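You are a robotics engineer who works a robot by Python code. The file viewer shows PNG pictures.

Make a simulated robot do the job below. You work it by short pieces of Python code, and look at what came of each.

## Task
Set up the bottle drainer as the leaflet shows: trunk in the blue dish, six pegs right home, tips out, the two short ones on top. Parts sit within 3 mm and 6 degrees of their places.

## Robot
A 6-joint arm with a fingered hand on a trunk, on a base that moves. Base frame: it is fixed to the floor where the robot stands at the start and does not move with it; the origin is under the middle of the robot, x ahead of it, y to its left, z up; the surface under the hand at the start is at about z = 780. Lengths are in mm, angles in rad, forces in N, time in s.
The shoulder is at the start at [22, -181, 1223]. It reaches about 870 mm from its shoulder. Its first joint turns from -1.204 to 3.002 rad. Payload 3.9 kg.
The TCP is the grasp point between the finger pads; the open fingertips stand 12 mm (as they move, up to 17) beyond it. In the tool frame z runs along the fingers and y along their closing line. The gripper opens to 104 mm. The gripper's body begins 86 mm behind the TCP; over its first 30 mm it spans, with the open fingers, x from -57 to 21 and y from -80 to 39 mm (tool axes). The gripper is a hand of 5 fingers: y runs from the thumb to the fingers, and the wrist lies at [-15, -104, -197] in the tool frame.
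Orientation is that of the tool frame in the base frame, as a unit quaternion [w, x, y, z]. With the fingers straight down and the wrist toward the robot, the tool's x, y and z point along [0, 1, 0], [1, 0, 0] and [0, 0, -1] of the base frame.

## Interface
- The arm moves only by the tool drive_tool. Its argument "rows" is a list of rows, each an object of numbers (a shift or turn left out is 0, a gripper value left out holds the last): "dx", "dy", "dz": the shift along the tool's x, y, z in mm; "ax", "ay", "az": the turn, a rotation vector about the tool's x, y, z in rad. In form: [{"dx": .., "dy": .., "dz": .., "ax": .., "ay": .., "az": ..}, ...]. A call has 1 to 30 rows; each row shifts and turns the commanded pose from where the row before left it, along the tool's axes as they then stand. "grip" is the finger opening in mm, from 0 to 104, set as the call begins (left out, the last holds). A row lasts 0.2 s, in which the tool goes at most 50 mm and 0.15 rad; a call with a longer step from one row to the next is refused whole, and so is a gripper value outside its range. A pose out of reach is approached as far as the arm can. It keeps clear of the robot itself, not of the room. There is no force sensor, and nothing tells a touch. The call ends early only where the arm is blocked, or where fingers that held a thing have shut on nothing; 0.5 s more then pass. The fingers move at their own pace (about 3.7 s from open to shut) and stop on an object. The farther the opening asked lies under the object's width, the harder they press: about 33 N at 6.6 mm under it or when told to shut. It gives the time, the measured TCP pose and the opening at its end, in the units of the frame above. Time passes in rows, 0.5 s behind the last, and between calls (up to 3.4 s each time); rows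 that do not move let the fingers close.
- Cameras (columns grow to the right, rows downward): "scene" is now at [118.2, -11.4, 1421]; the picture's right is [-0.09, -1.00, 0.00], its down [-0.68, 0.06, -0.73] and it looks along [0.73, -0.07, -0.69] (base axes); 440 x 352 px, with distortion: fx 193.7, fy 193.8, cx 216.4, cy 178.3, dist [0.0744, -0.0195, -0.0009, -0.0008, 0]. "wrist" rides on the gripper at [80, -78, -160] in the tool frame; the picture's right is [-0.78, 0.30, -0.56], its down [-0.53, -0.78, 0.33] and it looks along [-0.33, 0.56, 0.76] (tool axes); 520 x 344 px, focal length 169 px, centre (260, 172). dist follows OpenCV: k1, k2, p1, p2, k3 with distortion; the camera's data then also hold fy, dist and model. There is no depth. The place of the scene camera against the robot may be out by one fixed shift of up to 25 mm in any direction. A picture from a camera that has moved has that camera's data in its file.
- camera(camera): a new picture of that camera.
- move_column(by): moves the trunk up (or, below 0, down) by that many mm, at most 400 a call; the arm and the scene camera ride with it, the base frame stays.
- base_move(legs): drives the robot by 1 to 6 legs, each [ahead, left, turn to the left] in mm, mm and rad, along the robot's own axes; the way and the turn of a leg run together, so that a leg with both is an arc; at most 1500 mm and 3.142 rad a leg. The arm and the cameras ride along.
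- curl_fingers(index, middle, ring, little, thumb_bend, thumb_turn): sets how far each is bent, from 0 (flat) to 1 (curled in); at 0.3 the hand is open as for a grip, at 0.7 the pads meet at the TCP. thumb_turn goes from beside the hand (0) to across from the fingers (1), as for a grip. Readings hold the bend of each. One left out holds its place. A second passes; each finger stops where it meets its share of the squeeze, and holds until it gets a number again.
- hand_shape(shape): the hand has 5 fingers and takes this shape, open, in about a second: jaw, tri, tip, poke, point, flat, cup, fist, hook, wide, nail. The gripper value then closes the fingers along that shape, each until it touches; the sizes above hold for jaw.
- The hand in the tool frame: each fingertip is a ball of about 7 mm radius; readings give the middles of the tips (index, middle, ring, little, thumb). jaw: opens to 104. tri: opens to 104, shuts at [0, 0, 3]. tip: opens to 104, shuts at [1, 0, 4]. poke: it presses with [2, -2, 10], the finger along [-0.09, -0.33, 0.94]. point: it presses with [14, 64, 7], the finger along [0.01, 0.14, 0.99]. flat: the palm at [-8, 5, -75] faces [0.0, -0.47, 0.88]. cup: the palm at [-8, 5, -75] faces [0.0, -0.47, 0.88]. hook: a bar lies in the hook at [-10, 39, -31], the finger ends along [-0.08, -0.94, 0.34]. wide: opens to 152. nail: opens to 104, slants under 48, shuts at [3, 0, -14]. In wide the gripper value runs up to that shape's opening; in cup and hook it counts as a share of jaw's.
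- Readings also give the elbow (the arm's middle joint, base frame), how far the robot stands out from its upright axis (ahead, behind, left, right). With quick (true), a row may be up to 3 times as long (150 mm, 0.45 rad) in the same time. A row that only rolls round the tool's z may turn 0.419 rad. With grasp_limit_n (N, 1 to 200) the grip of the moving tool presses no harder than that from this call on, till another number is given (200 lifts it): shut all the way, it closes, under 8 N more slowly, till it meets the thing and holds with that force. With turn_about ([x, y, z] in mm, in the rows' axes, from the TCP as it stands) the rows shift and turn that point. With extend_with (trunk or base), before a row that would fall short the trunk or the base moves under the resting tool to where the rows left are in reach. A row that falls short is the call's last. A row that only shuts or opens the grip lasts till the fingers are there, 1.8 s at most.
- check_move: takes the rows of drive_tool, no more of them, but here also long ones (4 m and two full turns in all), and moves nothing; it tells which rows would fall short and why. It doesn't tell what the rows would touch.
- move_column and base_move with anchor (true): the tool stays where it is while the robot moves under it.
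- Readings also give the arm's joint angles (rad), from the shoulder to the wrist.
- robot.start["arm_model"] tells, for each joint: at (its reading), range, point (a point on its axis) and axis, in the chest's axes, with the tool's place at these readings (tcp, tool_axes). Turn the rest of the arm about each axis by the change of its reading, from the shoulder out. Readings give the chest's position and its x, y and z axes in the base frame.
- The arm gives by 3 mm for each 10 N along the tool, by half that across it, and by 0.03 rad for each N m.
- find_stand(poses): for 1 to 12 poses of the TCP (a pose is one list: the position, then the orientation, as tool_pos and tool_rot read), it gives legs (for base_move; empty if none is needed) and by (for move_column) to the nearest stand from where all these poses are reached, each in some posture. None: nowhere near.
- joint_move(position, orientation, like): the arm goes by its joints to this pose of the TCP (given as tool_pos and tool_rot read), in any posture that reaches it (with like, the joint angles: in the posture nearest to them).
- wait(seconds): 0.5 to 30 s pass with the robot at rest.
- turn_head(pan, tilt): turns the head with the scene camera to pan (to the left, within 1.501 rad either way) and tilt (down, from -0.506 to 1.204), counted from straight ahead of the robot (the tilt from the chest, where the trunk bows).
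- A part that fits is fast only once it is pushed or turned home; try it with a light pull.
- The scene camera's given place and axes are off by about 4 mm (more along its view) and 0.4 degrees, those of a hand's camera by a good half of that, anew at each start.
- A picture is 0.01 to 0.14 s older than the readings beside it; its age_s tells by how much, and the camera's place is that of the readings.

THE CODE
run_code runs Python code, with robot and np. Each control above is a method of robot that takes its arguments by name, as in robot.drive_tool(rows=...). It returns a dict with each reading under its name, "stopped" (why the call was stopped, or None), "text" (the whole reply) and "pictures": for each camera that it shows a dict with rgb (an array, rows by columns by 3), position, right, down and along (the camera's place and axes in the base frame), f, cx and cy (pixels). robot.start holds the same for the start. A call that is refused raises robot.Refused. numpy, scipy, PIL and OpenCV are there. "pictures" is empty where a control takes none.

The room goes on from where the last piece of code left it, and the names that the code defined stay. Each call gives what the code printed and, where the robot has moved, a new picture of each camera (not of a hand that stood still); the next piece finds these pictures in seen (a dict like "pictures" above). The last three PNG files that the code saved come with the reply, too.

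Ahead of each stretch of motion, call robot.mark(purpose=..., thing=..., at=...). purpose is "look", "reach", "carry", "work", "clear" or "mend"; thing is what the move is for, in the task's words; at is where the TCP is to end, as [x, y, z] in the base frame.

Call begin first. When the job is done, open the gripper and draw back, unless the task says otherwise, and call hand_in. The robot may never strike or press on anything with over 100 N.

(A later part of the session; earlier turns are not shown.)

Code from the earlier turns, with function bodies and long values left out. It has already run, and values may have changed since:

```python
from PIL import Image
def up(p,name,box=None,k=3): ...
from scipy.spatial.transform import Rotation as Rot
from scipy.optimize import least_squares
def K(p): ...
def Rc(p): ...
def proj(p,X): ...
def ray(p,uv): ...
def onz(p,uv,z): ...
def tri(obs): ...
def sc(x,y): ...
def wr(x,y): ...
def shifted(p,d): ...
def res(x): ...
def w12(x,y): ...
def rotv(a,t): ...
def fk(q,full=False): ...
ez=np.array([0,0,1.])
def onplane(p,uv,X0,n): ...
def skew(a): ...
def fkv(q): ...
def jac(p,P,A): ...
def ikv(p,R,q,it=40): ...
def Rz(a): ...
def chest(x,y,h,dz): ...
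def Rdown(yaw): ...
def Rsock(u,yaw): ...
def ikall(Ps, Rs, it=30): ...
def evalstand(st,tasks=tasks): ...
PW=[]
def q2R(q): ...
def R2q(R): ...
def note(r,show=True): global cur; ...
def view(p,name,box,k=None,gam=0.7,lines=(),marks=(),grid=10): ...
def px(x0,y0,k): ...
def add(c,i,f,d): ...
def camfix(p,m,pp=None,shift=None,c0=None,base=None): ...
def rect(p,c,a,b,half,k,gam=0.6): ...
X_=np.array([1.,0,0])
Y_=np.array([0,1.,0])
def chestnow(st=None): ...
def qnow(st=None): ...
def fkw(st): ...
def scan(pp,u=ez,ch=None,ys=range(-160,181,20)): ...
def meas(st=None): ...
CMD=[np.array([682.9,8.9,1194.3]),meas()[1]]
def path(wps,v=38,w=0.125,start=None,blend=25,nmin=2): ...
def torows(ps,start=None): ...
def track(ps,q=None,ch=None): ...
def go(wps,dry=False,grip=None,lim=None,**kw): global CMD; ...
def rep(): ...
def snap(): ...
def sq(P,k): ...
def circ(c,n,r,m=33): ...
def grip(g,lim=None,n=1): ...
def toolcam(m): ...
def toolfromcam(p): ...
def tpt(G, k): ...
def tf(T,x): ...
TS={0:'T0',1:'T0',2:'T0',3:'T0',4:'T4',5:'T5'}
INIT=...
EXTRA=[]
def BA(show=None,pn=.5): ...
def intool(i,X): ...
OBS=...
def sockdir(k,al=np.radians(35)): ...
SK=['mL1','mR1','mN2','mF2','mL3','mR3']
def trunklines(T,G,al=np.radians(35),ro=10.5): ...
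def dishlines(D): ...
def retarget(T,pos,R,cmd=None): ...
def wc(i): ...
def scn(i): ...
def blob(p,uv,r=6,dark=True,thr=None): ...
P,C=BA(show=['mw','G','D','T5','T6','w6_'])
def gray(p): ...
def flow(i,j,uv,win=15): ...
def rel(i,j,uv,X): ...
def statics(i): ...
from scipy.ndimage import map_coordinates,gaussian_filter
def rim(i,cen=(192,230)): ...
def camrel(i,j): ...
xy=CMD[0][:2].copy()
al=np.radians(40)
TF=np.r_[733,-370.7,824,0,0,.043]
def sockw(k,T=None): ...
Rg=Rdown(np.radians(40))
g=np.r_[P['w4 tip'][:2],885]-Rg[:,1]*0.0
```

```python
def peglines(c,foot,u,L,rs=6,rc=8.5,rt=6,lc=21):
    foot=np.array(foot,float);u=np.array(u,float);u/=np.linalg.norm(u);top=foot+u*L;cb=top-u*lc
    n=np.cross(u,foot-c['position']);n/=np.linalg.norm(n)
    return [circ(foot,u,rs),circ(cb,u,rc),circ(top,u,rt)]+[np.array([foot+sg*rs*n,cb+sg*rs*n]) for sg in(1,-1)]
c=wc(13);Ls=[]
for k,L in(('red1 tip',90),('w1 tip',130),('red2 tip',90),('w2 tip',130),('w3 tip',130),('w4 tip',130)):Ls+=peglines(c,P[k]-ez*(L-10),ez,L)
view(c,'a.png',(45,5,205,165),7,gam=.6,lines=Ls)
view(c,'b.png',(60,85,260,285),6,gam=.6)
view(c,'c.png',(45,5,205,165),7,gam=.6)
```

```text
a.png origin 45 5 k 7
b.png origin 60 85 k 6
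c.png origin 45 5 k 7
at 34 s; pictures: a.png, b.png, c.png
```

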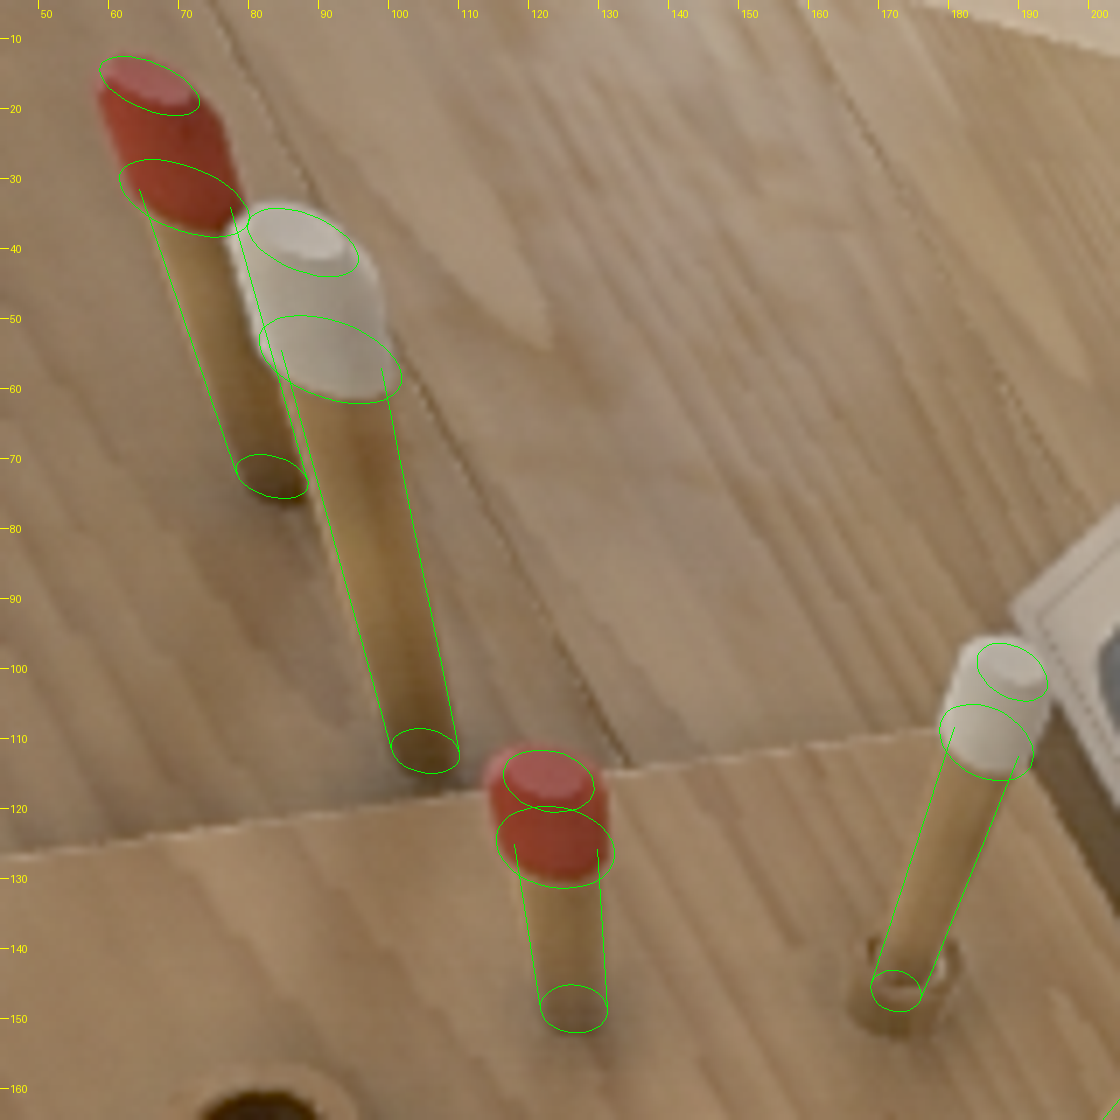

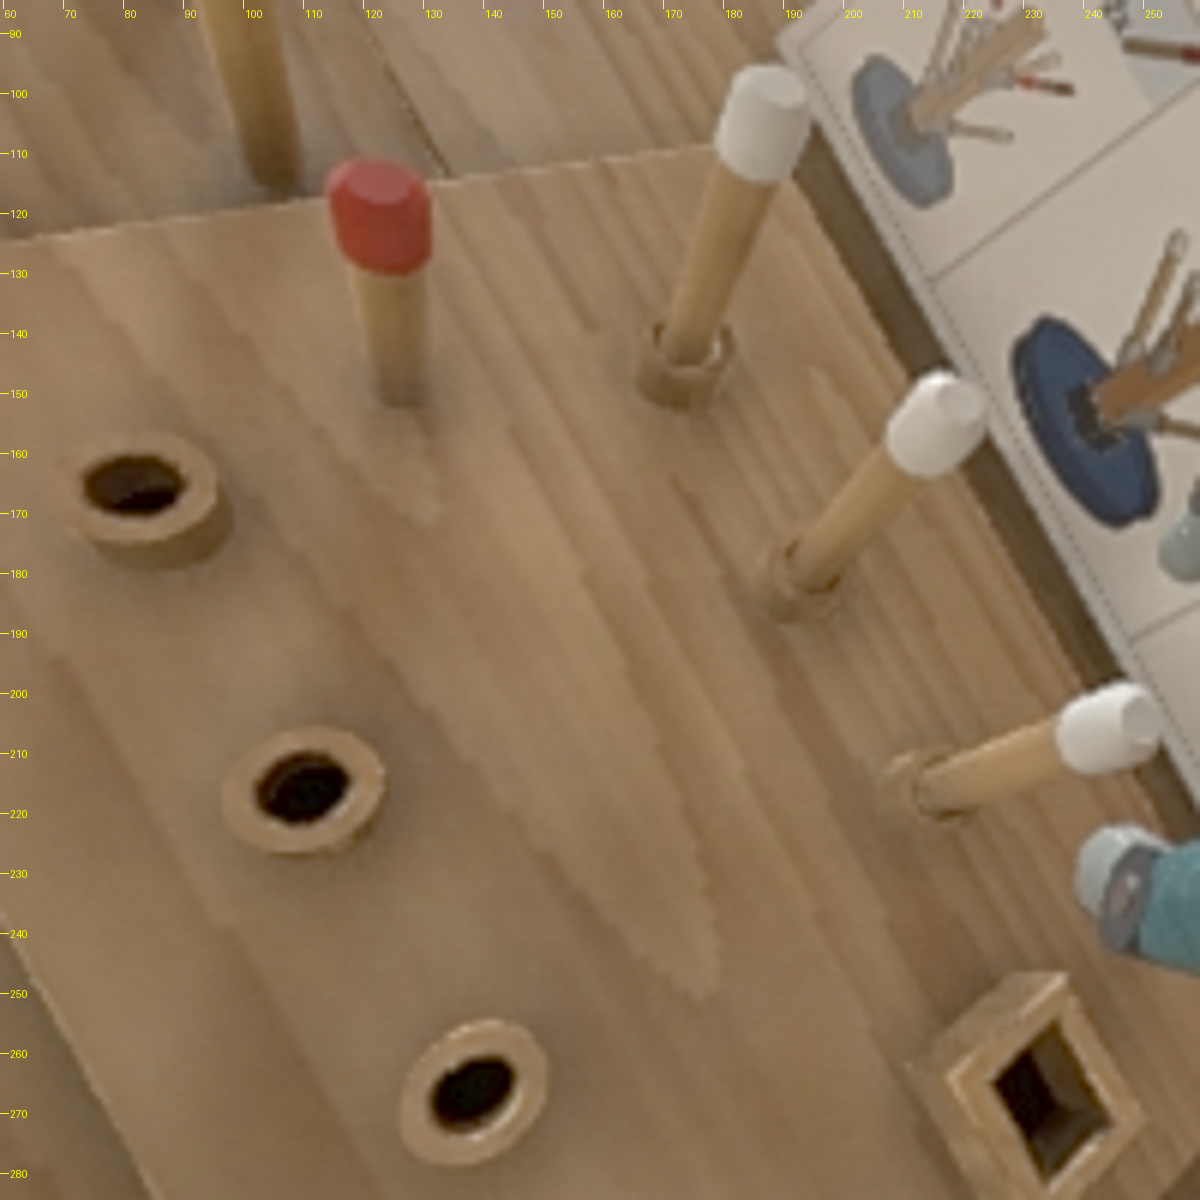

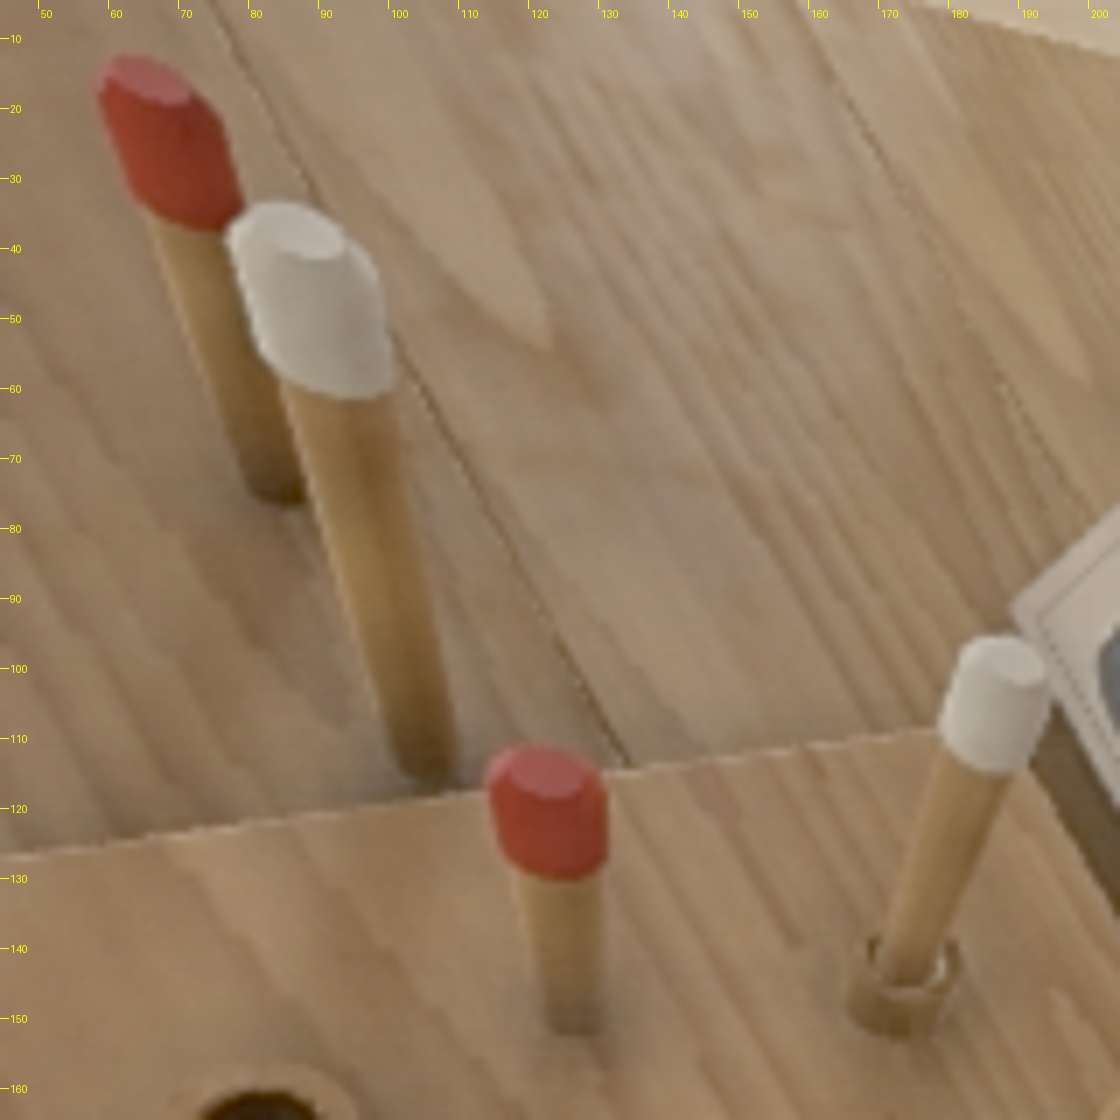

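```python
add('w',13,px(45,5,7),{'red1 tip':(170,145),'w1 tip':(311,302),'red2 tip':(548,813),'w2 tip':(996,704),'leaf BL':(1009,607)})
add('w',13,px(60,85,6),{'w3 tip':(937,425),'w4 tip':(1108,729),'h1':(135,486),'h2':(303,789),'h3':(473,1091)})
add('w',13,px(170,150,7),{'H-+':(385,808),'H++':(465,733),'H+-':(529,856),'H--':(450,930)})
g=np.r_[P['w4 tip'][:2],885]-Rg[:,1]*0.6
go([(g,Rg)],v=20,grip=28)
grip(0,22)
snap()
view(wc(14),'a.png',(200,160,300,250),12,gam=.6)
```

```text
rows 6 err 0.000 sv 0.38 margin 0.38 qend [ 0.55 -0.02  1.17  0.15 -1.1  -0.27]
t 35.2 cmd [727.7 -64.1 885. ] meas-cmd (tool) [ 1.8 -0.8 -0.2] [ 0.004  0.    -0.002] gap 26.9 chest z 1342.3
None [[11.0, 11.0, 3.9], [-11.3, -0.4, 0.5], [-25.3, -6.8, -61.3], [-35.6, -8.4, -66.3], [-2.4, -6.1, 1.3]]
t 37.0 cmd [727.7 -64.1 885. ] meas-cmd (tool) [ 0.6  0.8 -0.5] [ 0.003  0.001 -0.001] gap 2.5 chest z 1342.3
snap 14 [ 0.6  0.8 -0.5] cam in cmd [  82.3  -77.1 -160.7] gap 2.5 [[11.0, 11.0, 3.9], [-11.3, -0.4, 0.5], [-25.3, -6.8, -61.3], [-35.6, -8.4, -66.3], [-2.4, -6.1, 1.3]]
a.png origin 200 160 k 12
at 37 s; pictures: scene, wrist, a.png
```

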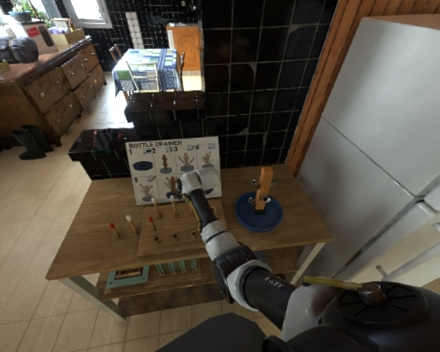

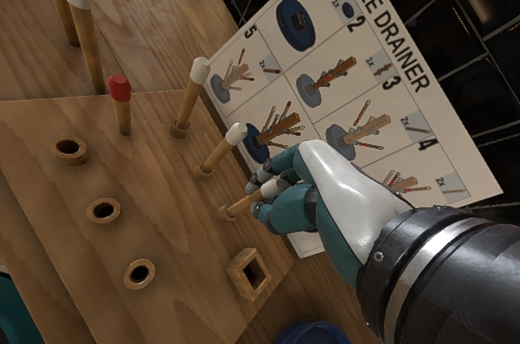

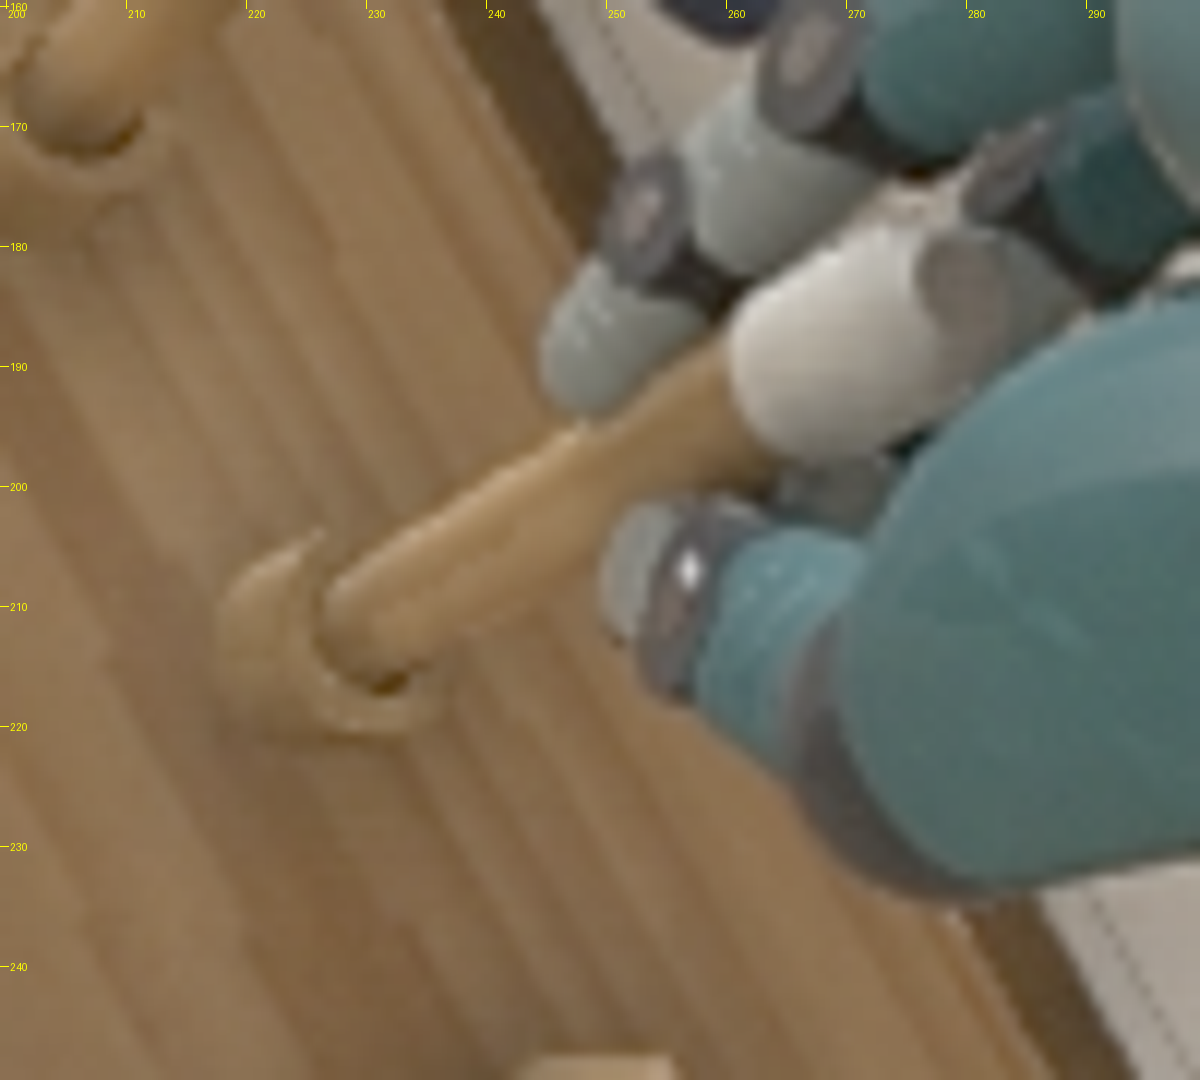

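```python
g=np.r_[P['w4 tip'][:2],911.5]-Rg[:,1]*1.0-Rg[:,0]*0.8
robot.mark(purpose='mend',thing='long peg',at=g.tolist())
grip(28)
go([(g,Rg)],v=14)
snap()
grip(7,12)
snap()
view(wc(15),'a.png',(200,160,300,250),12,gam=.6)
view(wc(16),'b.png',(200,160,300,250),12,gam=.6)
```

```text
None [[9.3, 20.6, 3.3], [-8.8, 21.4, 3.6], [-24.2, -7.0, -56.0], [-36.3, -8.0, -62.0], [-0.2, -21.9, 3.4]]
t 38.4 cmd [727.7 -64.1 885. ] meas-cmd (tool) [ 0.2 -0.6 -1.7] [0.004 0.    0.001] gap 28.8 chest z 1342.3
rows 4 err 0.000 sv 0.39 margin 0.38 qend [ 0.55 -0.02  1.25  0.14 -1.18 -0.26]
t 39.6 cmd [727.9 -65.  911.5] meas-cmd (tool) [ 0.9 -0.3 -0.6] [0.004 0.    0.001] gap 28.9 chest z 1342.3
snap 15 [ 0.9 -0.3 -0.6] cam in cmd [  81.6  -76.8 -161.4] gap 28.9 [[9.3, 20.6, 3.3], [-8.8, 21.4, 3.6], [-24.9, -6.4, -54.7], [-36.3, -8.0, -62.0], [-0.2, -21.9, 3.4]]
None [[8.5, 8.9, 2.4], [-9.5, 12.9, 2.8], [-25.1, -7.1, -59.4], [-35.5, -7.7, -66.2], [-0.1, -11.6, 2.4]]
t 41.0 cmd [727.9 -65.  911.5] meas-cmd (tool) [ 1.2 -0.3 -0.4] [ 0.003  0.001 -0.002] gap 11.8 chest z 1342.3
snap 16 [ 1.2 -0.3 -0.4] cam in cmd [  81.8  -76.9 -161.1] gap 11.8 [[8.5, 8.9, 2.4], [-9.5, 12.9, 2.8], [-25.1, -7.1, -59.4], [-35.5, -7.7, -66.2], [-0.1, -11.6, 2.4]]
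a.png origin 200 160 k 12
b.png origin 200 160 k 12
at 41 s; pictures: scene, wrist, a.png, b.png
```

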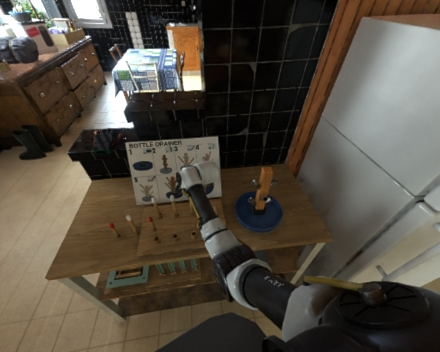

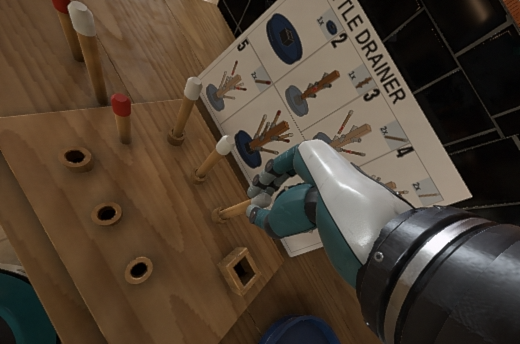

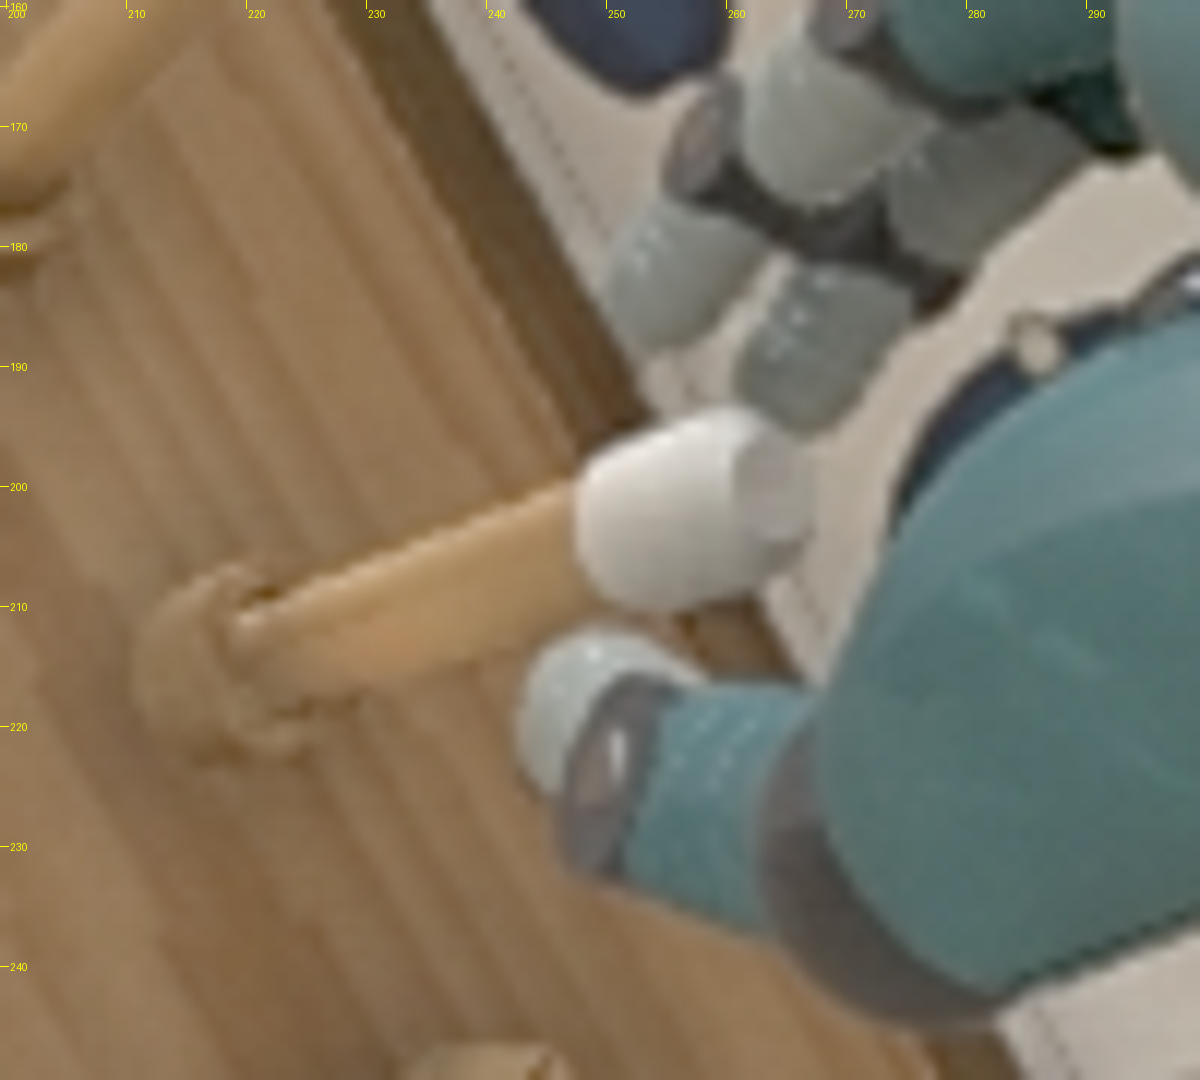

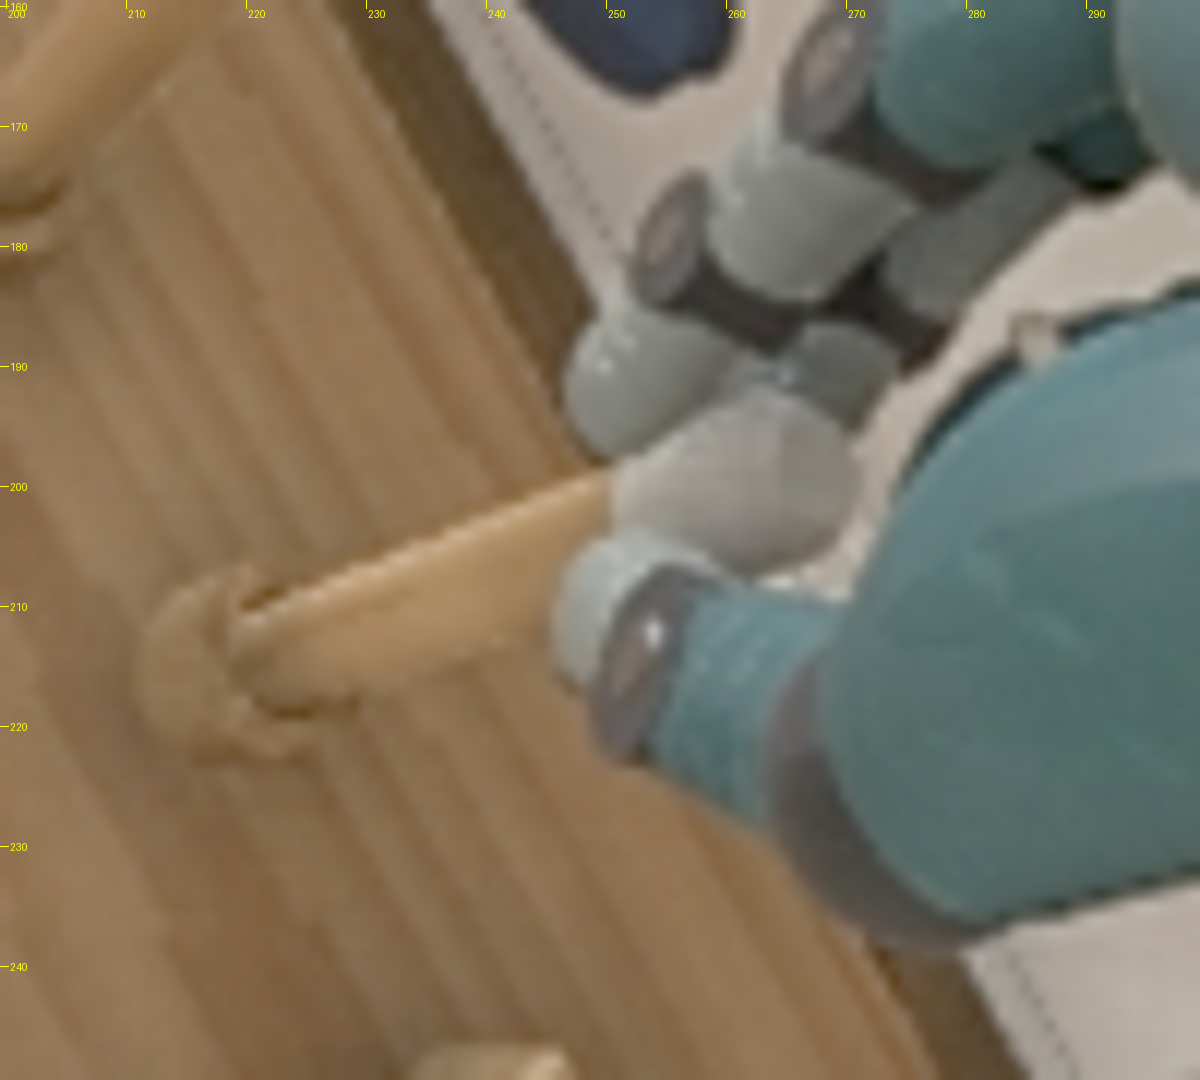

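```python
TF=np.r_[733,-370,824.5,0,0,.055]
m,u=sockw('mL1');Ri=Rsock(u,np.radians(40))
robot.mark(purpose='carry',thing='long peg',at=(m+u*92).tolist())
go([(g+[0,0,55],Rg),(m+u*165+[0,0,0],Ri),(m+u*142,Ri)],v=30,w=.11,blend=15)
snap()
view(wc(17),'a.png',(175,160,295,280),10,gam=.6)
view(wc(17),'b.png',(175,160,295,280),10,gam=.6,lines=trunklines(TF,P['G'],al))
view(scn(17),'c.png',(205,150,295,235),12,gam=.5)
```

```text
rows 12 err 0.000 sv 0.41 margin 0.38 qend [ 0.56  0.03  1.4  -0.38 -1.56 -0.52]
t 43.8 cmd [ 725.5 -233.6  991.9] meas-cmd (tool) [-0.1 -2.9 -0.5] [-0.002  0.004  0.001] gap 10.0 chest z 1342.3
snap 17 [-0.1 -2.9 -0.5] cam in cmd [  81.   -80.1 -159.7] gap 10.0 [[9.5, 7.3, 3.4], [-9.0, 14.1, 4.3], [-24.5, -4.1, -65.0], [-37.2, -5.0, -70.5], [-0.3, -10.6, 2.5]]
a.png origin 175 160 k 10
b.png origin 175 160 k 10
c.png origin 205 150 k 12
at 44 s; pictures: scene, wrist, a.png, b.png, c.png
```

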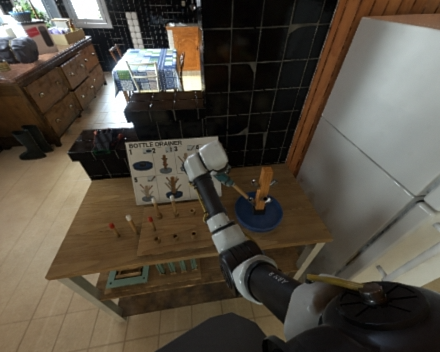

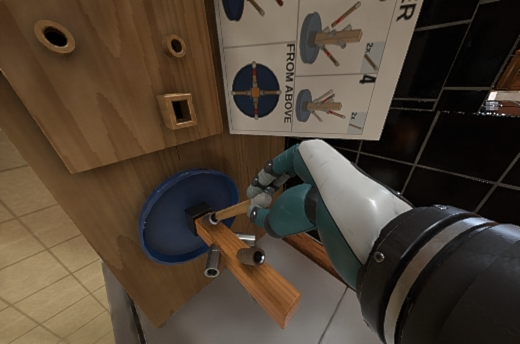

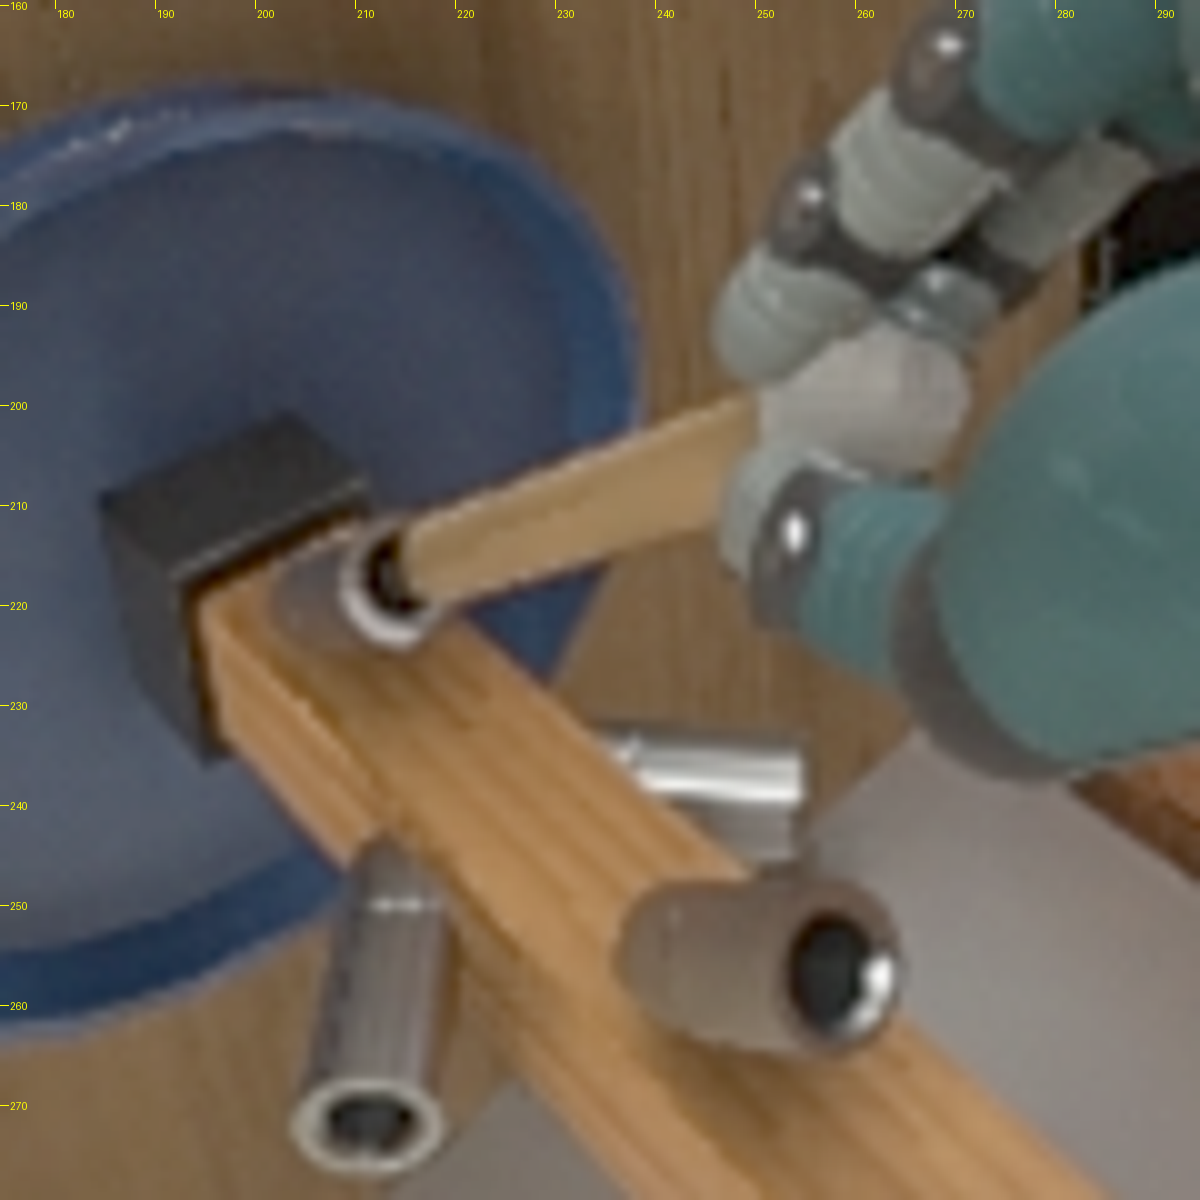

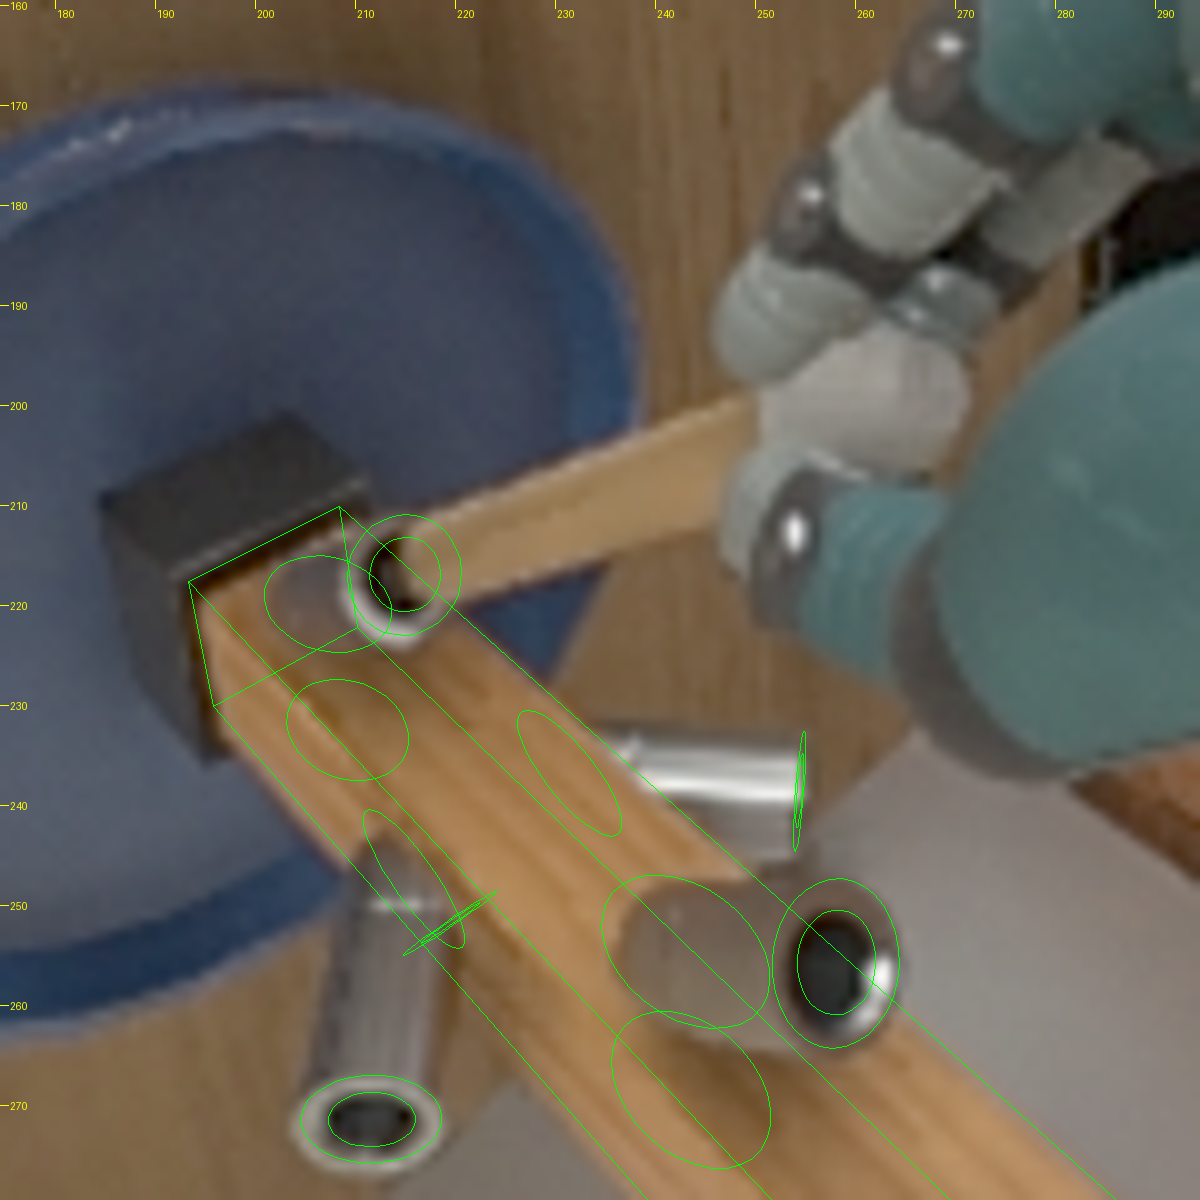

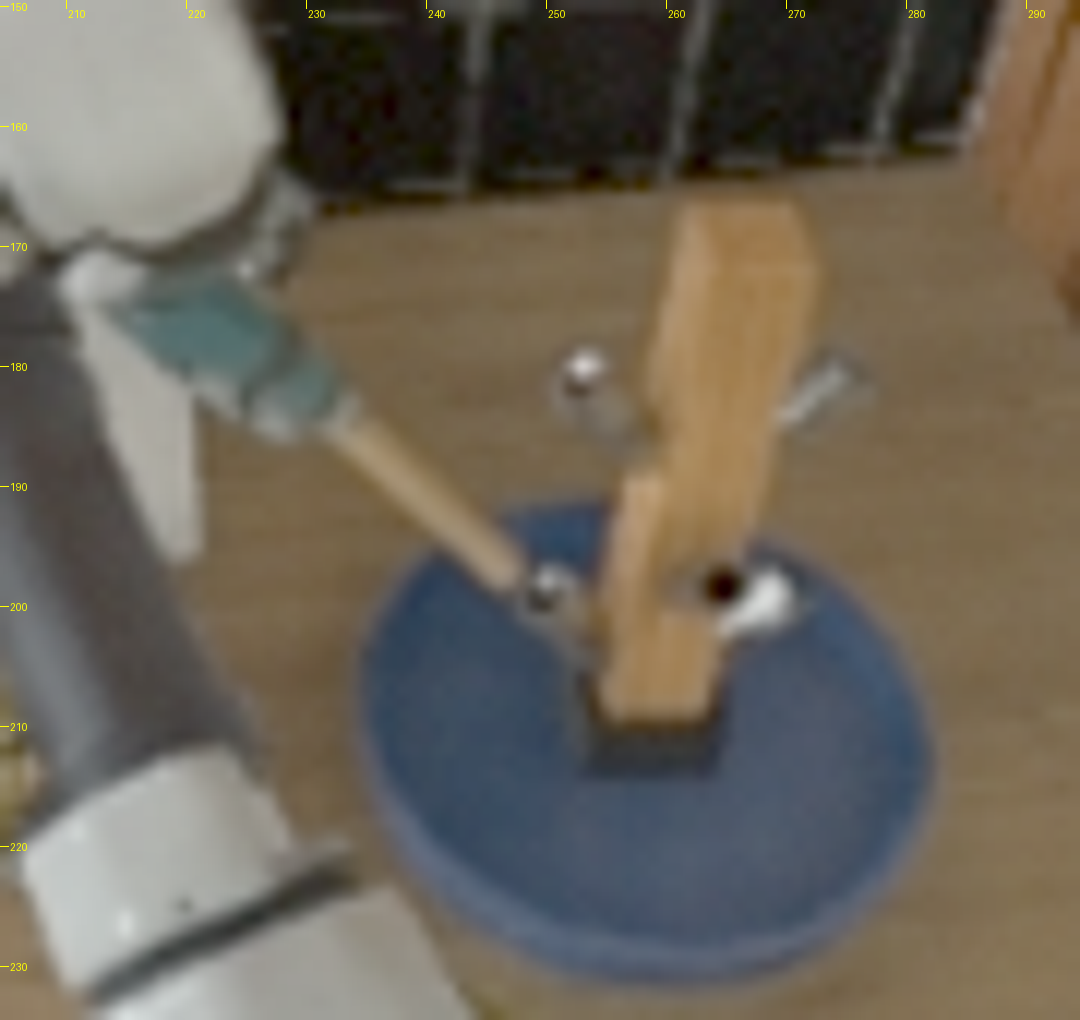

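```python
for i in range(13,200):TS[i]='TF'
INIT['TF']=TF.copy()
add('w',17,px(175,160,10),{'mL1':(398,584),'mN2':(368,1124),'mL3':(836,971),'D-+':(166,578),'D++':(366,474),'D--':(202,771),'Db-+':(99,495),'Db++':(290,408)})
add('s',17,px(205,150,12),{'mN2':(724,587),'mL1':(545,594),'mL3':(580,378),'T++':(679,202),'T+-':(793,200),'T--':(822,262)})
for k,r_ in(('h3',12),):
    uv=proj(wc(17),P[k])[0];b=blob(PW[17],uv,16);print(uv,b);OBS.append(('w',17,k,b))
EXTRA.append(lambda P:np.r_[(P['TF'][:2]-P['D'][:2])/.5,P['TF'][3:5]/.006])
P,C=BA(show=['mw','G','D','TF','w17_','w13_','red1 tip','red2 tip','w1 tip','w2 tip','w3 tip','w4 tip']);TF=P['TF'].copy()
def lum(p): return gaussian_filter((p['rgb']/255.)**.8@np.array([.3,.59,.11])*255,.4)
def edgefind(L,uv,n,w=1.6,sign=0):
    r=np.arange(-w,w+.01,.1);U=uv[:,None]+r[None,:,None]*n[:,None];f=lambda U:map_coordinates(L,[U[...,1],U[...,0]],order=3)
    g=f(U+.5*n[:,None])-f(U-.5*n[:,None]);g=np.abs(g) if sign==0 else sign*g;k=g.argmax(1)
    return uv+r[k][:,None]*n,g.max(1)*((k>0)&(k<len(r)-1))
def pegpts(x,zt,Lr,tc,cap=True):
    top=np.array([x[0],x[1],zt]);d=np.array([x[2]-x[0],x[3]-x[1],0]);d[2]=np.sqrt(Lr**2-d@d);d/=Lr;foot=top+d*Lr
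    n=np.cross(d,foot-tc['position']);n/=np.linalg.norm(n);b=np.cross(d,n)
    if b@(tc['position']-foot)<0:b=-b
    X=[];N=[]
    for t in np.linspace(42,Lr-3,18):
        for sg in(1,-1):X.append(top+d*t+sg*n*x[4]);N.append((sg*n,d))
    for a in np.radians(np.linspace(-60,60,9)):
        v=np.cos(a)*b+np.sin(a)*n;X.append(foot+v*x[4]);N.append((v,np.cross(v,d)))
    return np.array(X),np.array(N),top,foot,d
def fitpeg(i,zt,Lr,topuv,x0,name='a.png',T=None):
    tc=dict(toolcam(P['mw']),rgb=PW[i]['rgb']);L=lum(PW[i]);t0=onz(tc,topuv,zt);x=np.r_[t0[:2],x0,6.2]
    for it in range(4):
        X,N,*_=pegpts(x,zt,Lr,tc);uv=proj(tc,X);t=proj(tc,X+N[:,1]*.1)-uv;n=np.c_[t[:,1],-t[:,0]];n/=np.linalg.norm(n,axis=1)[:,None];n*=np.sign(((proj(tc,X+N[:,0]*.1)-uv)*n).sum(1))[:,None]
        e,gw=edgefind(L,uv,n,2 if it<1 else 1.3);w=np.clip(gw/15,0,1)
        o=least_squares(lambda x:np.r_[((proj(tc,pegpts(x,zt,Lr,tc)[0])-e)*n).sum(1)*w/.3,(x[:2]-t0[:2])/.5,(x[4]-6.2)/.2],x,loss='soft_l1');x=o.x
    _,_,top,foot,d=pegpts(x,zt,Lr,tc);print('peg top',top.round(1),'foot',foot.round(1),'r',x[4].round(2),'rms',o.fun.std().round(2),'endw',w[-9:].round(1))
    return top,foot,d
def showpeg(i,top,foot,d,c,T,name='a.png',box=(195,175,285,250)):
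    tc=toolcam(P['mw']);W=lambda X:(np.asarray(X)-tc['position'])@Rc(tc).T@Rc(c)+c['position']
    Ls=peglines(c,W(foot),W(top)-W(foot),np.linalg.norm(top-foot),6,8,5.3,20)+[l for j,l in enumerate(trunklines(T,P['G'],al)[7:]) if j%3==0]
    view(c,name,box,13,gam=.6,lines=Ls)
def fromtool(c,X):
    tc=toolcam(P['mw']);return (np.asarray(X)-tc['position'])@Rc(tc).T@Rc(c)+c['position']
def align(c,top,foot,k,T,gap):
    m,u=sockw(k,T);F=fromtool(c,foot);Tp=fromtool(c,top);d=(Tp-F)/np.linalg.norm(Tp-F)
    ax=np.cross(d,u);dR=Rot.from_rotvec(ax).as_matrix();e=F-m
    print('gap %.1f lateral(tool)'%(e@u),(CMD[1].T@(e-u*(e@u))).round(1),'angle %.1f'%np.degrees(np.linalg.norm(ax)))
    return m+u*gap+dR@(CMD[0]-F),dR@CMD[1],u
top,foot,d=fitpeg(17,-10,132,px(175,160,10)(927,390),[0,0])
showpeg(17,top,foot,d,C['w',17],TF)
p_,R_,u=align(C['w',17],top,foot,'mL1',TF,6)
view(C['s',17],'b.png',(225,175,270,215),22,gam=.5,lines=peglines(C['s',17],fromtool(C['w',17],foot),fromtool(C['w',17],top)-fromtool(C['w',17],foot),132)+trunklines(TF,P['G'],al)[7:10])
```

```text
[55.751 36.593] [54.817 36.149]
mw [-0.237 -0.218 -0.669  0.005  0.001 -0.001] [0.543 0.576 1.204 0.002 0.002 0.002]
G [ 33.778 230.688  45.22   58.894  55.179] [0.25  2.16  0.19  1.88  0.334]
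D [ 732.599 -371.072  829.675    0.043   44.182   51.557] [1.119 0.897 1.646 0.005 0.338 0.439]
red1 tip [622.8 241.8 859.5] [1.2 1.2 1.6]
w1 tip [631.9 167.5 899.3] [1.1 0.9 1.5]
red2 tip [641.2  92.4 871.1] [1.  0.9 1.6]
w2 tip [708.3  85.3 910.9] [1.1 0.9 1.6]
w3 tip [718.2  10.6 911. ] [1.1 0.7 1.5]
w4 tip [728.  -63.8 911.4] [1.1 0.6 1.5]
w13_ [ 0.172 -0.084 -0.057 -0.     0.    -0.   ] [0.395 0.428 0.411 0.001 0.001 0.001]
w17_ [ 0.144 -0.019  0.133  0.    -0.     0.   ] [0.424 0.422 0.449 0.001 0.001 0.001]
TF [ 732.348 -371.254  823.806    0.001    0.003    0.058] [1.18  1.003 2.511 0.004 0.004 0.009]
rms 0.8075410407012813 [(('w', 0, 'T-+'), array([-3. , -0.2])), (('w', 0, 'Ts-+'), array([-2.5,  0.6])), (('w', 5, 'Ts-+'), array([2.4, 2.9])), (('w', 5, 'Dc'), array([-0.1, -2.9])), (('w', 6, 'Ts-+'), array([3.6, 2.9])), (('w', 17, 'mL1'), array([ 0.9, -2.3]))]
peg top [ -5.5   5.7 -10. ] foot [ -1.1   1.7 121.9] r 7.4 rms 1.01 endw [1.  1.  1.  1.  1.  1.  1.  1.  0.7]
a.png origin 195 175 k 13
gap 21.2 lateral(tool) [ 0.6  0.7 -0. ] angle 2.6
b.png origin 225 175 k 22
at 44 s; pictures: a.png, b.png
```

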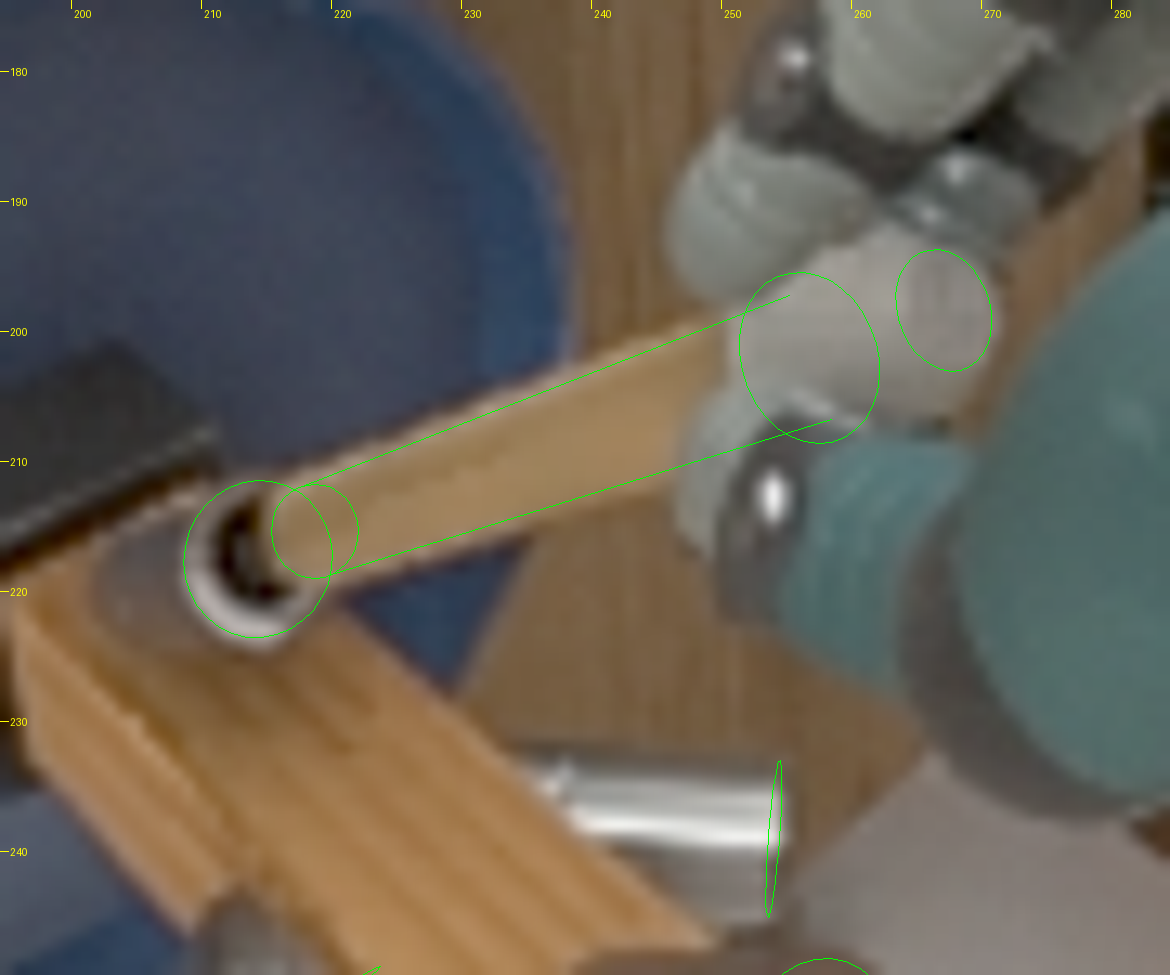

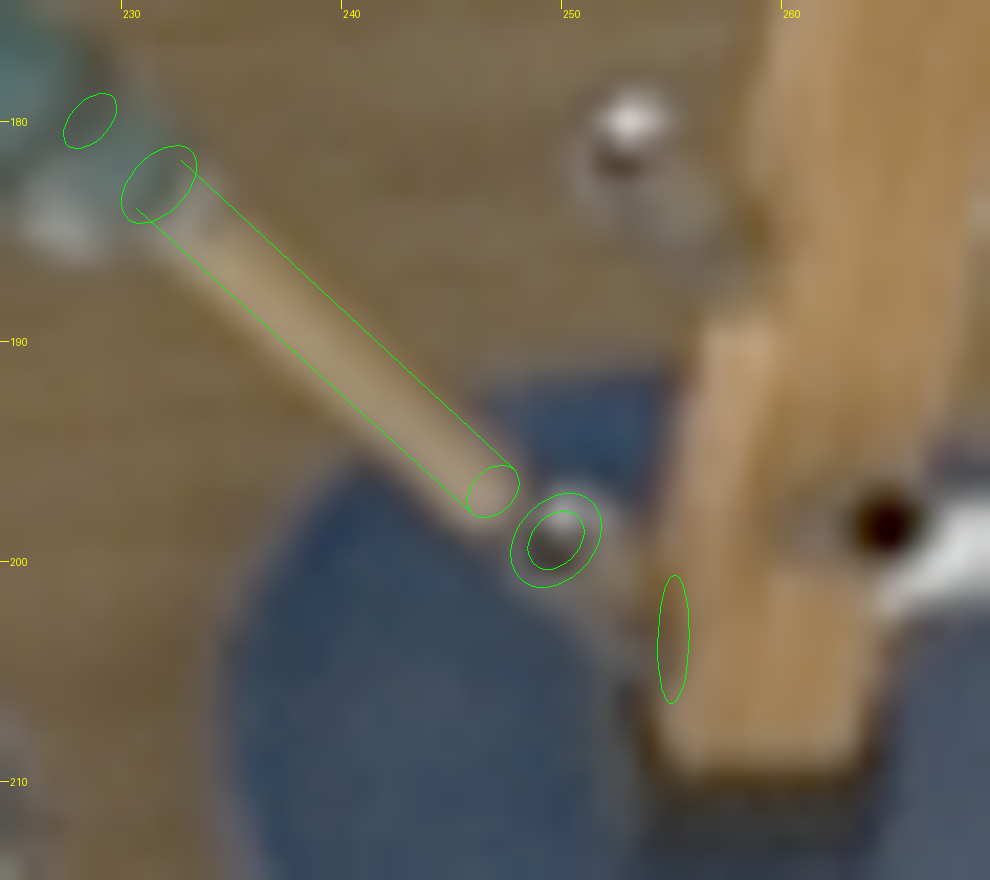

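```python
def pegpts(x,zt,Lr,tc,cap=True):
    top=np.array([x[0],x[1],zt]);d=np.array([x[2]-x[0],x[3]-x[1],0]);d[2]=np.sqrt(Lr**2-d@d);d/=Lr;foot=top+d*Lr
    n=np.cross(d,foot-tc['position']);n/=np.linalg.norm(n);b=np.cross(d,n)
    if b@(tc['position']-foot)<0:b=-b
    X=[];N=[];r=x[4]+1.1
    for t in np.linspace(42,Lr-3,18):
        for sg in(1,-1):X.append(top+d*t+sg*n*r);N.append((sg*n,d))
    for a in np.radians(np.linspace(-60,60,9)):
        v=np.cos(a)*b+np.sin(a)*n;X.append(foot+v*(r-.3));N.append((v,np.cross(v,d)))
    return np.array(X),np.array(N),top,foot,d
top,foot,d=fitpeg(17,-11,131.5,px(175,160,10)(927,390),[0,0])
p_,R_,u=align(C['w',17],top,foot,'mL1',TF,6)
go([(p_,R_),(p_-u*15,R_)],v=7,blend=2)
snap()
showpeg(18,top,foot,d,wc(18),TF)
```

```text
peg top [ -4.9   5.2 -11. ] foot [ -0.4   1.  120.4] r 6.28 rms 0.55 endw [1.  1.  1.  1.  1.  1.  1.  1.  0.9]
gap 22.7 lateral(tool) [ 1.3  0.1 -0. ] angle 2.7
rows 8 err 0.000 sv 0.44 margin 0.44 qend [ 0.48  0.07  1.45 -0.35 -1.48 -0.53]
t 45.7 cmd [ 721.8 -254.2  967.4] meas-cmd (tool) [ 1.  -2.8  0.5] [ 0.001  0.006 -0.001] gap 10.0 chest z 1341.0
snap 18 [ 1.  -2.8  0.5] cam in cmd [  80.5  -78.8 -160.7] gap 10.0 [[9.5, 7.3, 3.4], [-9.0, 14.1, 4.3], [-24.5, -4.1, -65.0], [-37.2, -5.0, -70.5], [-0.3, -10.6, 2.5]]
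a.png origin 195 175 k 13
at 46 s; pictures: scene, wrist, a.png
```

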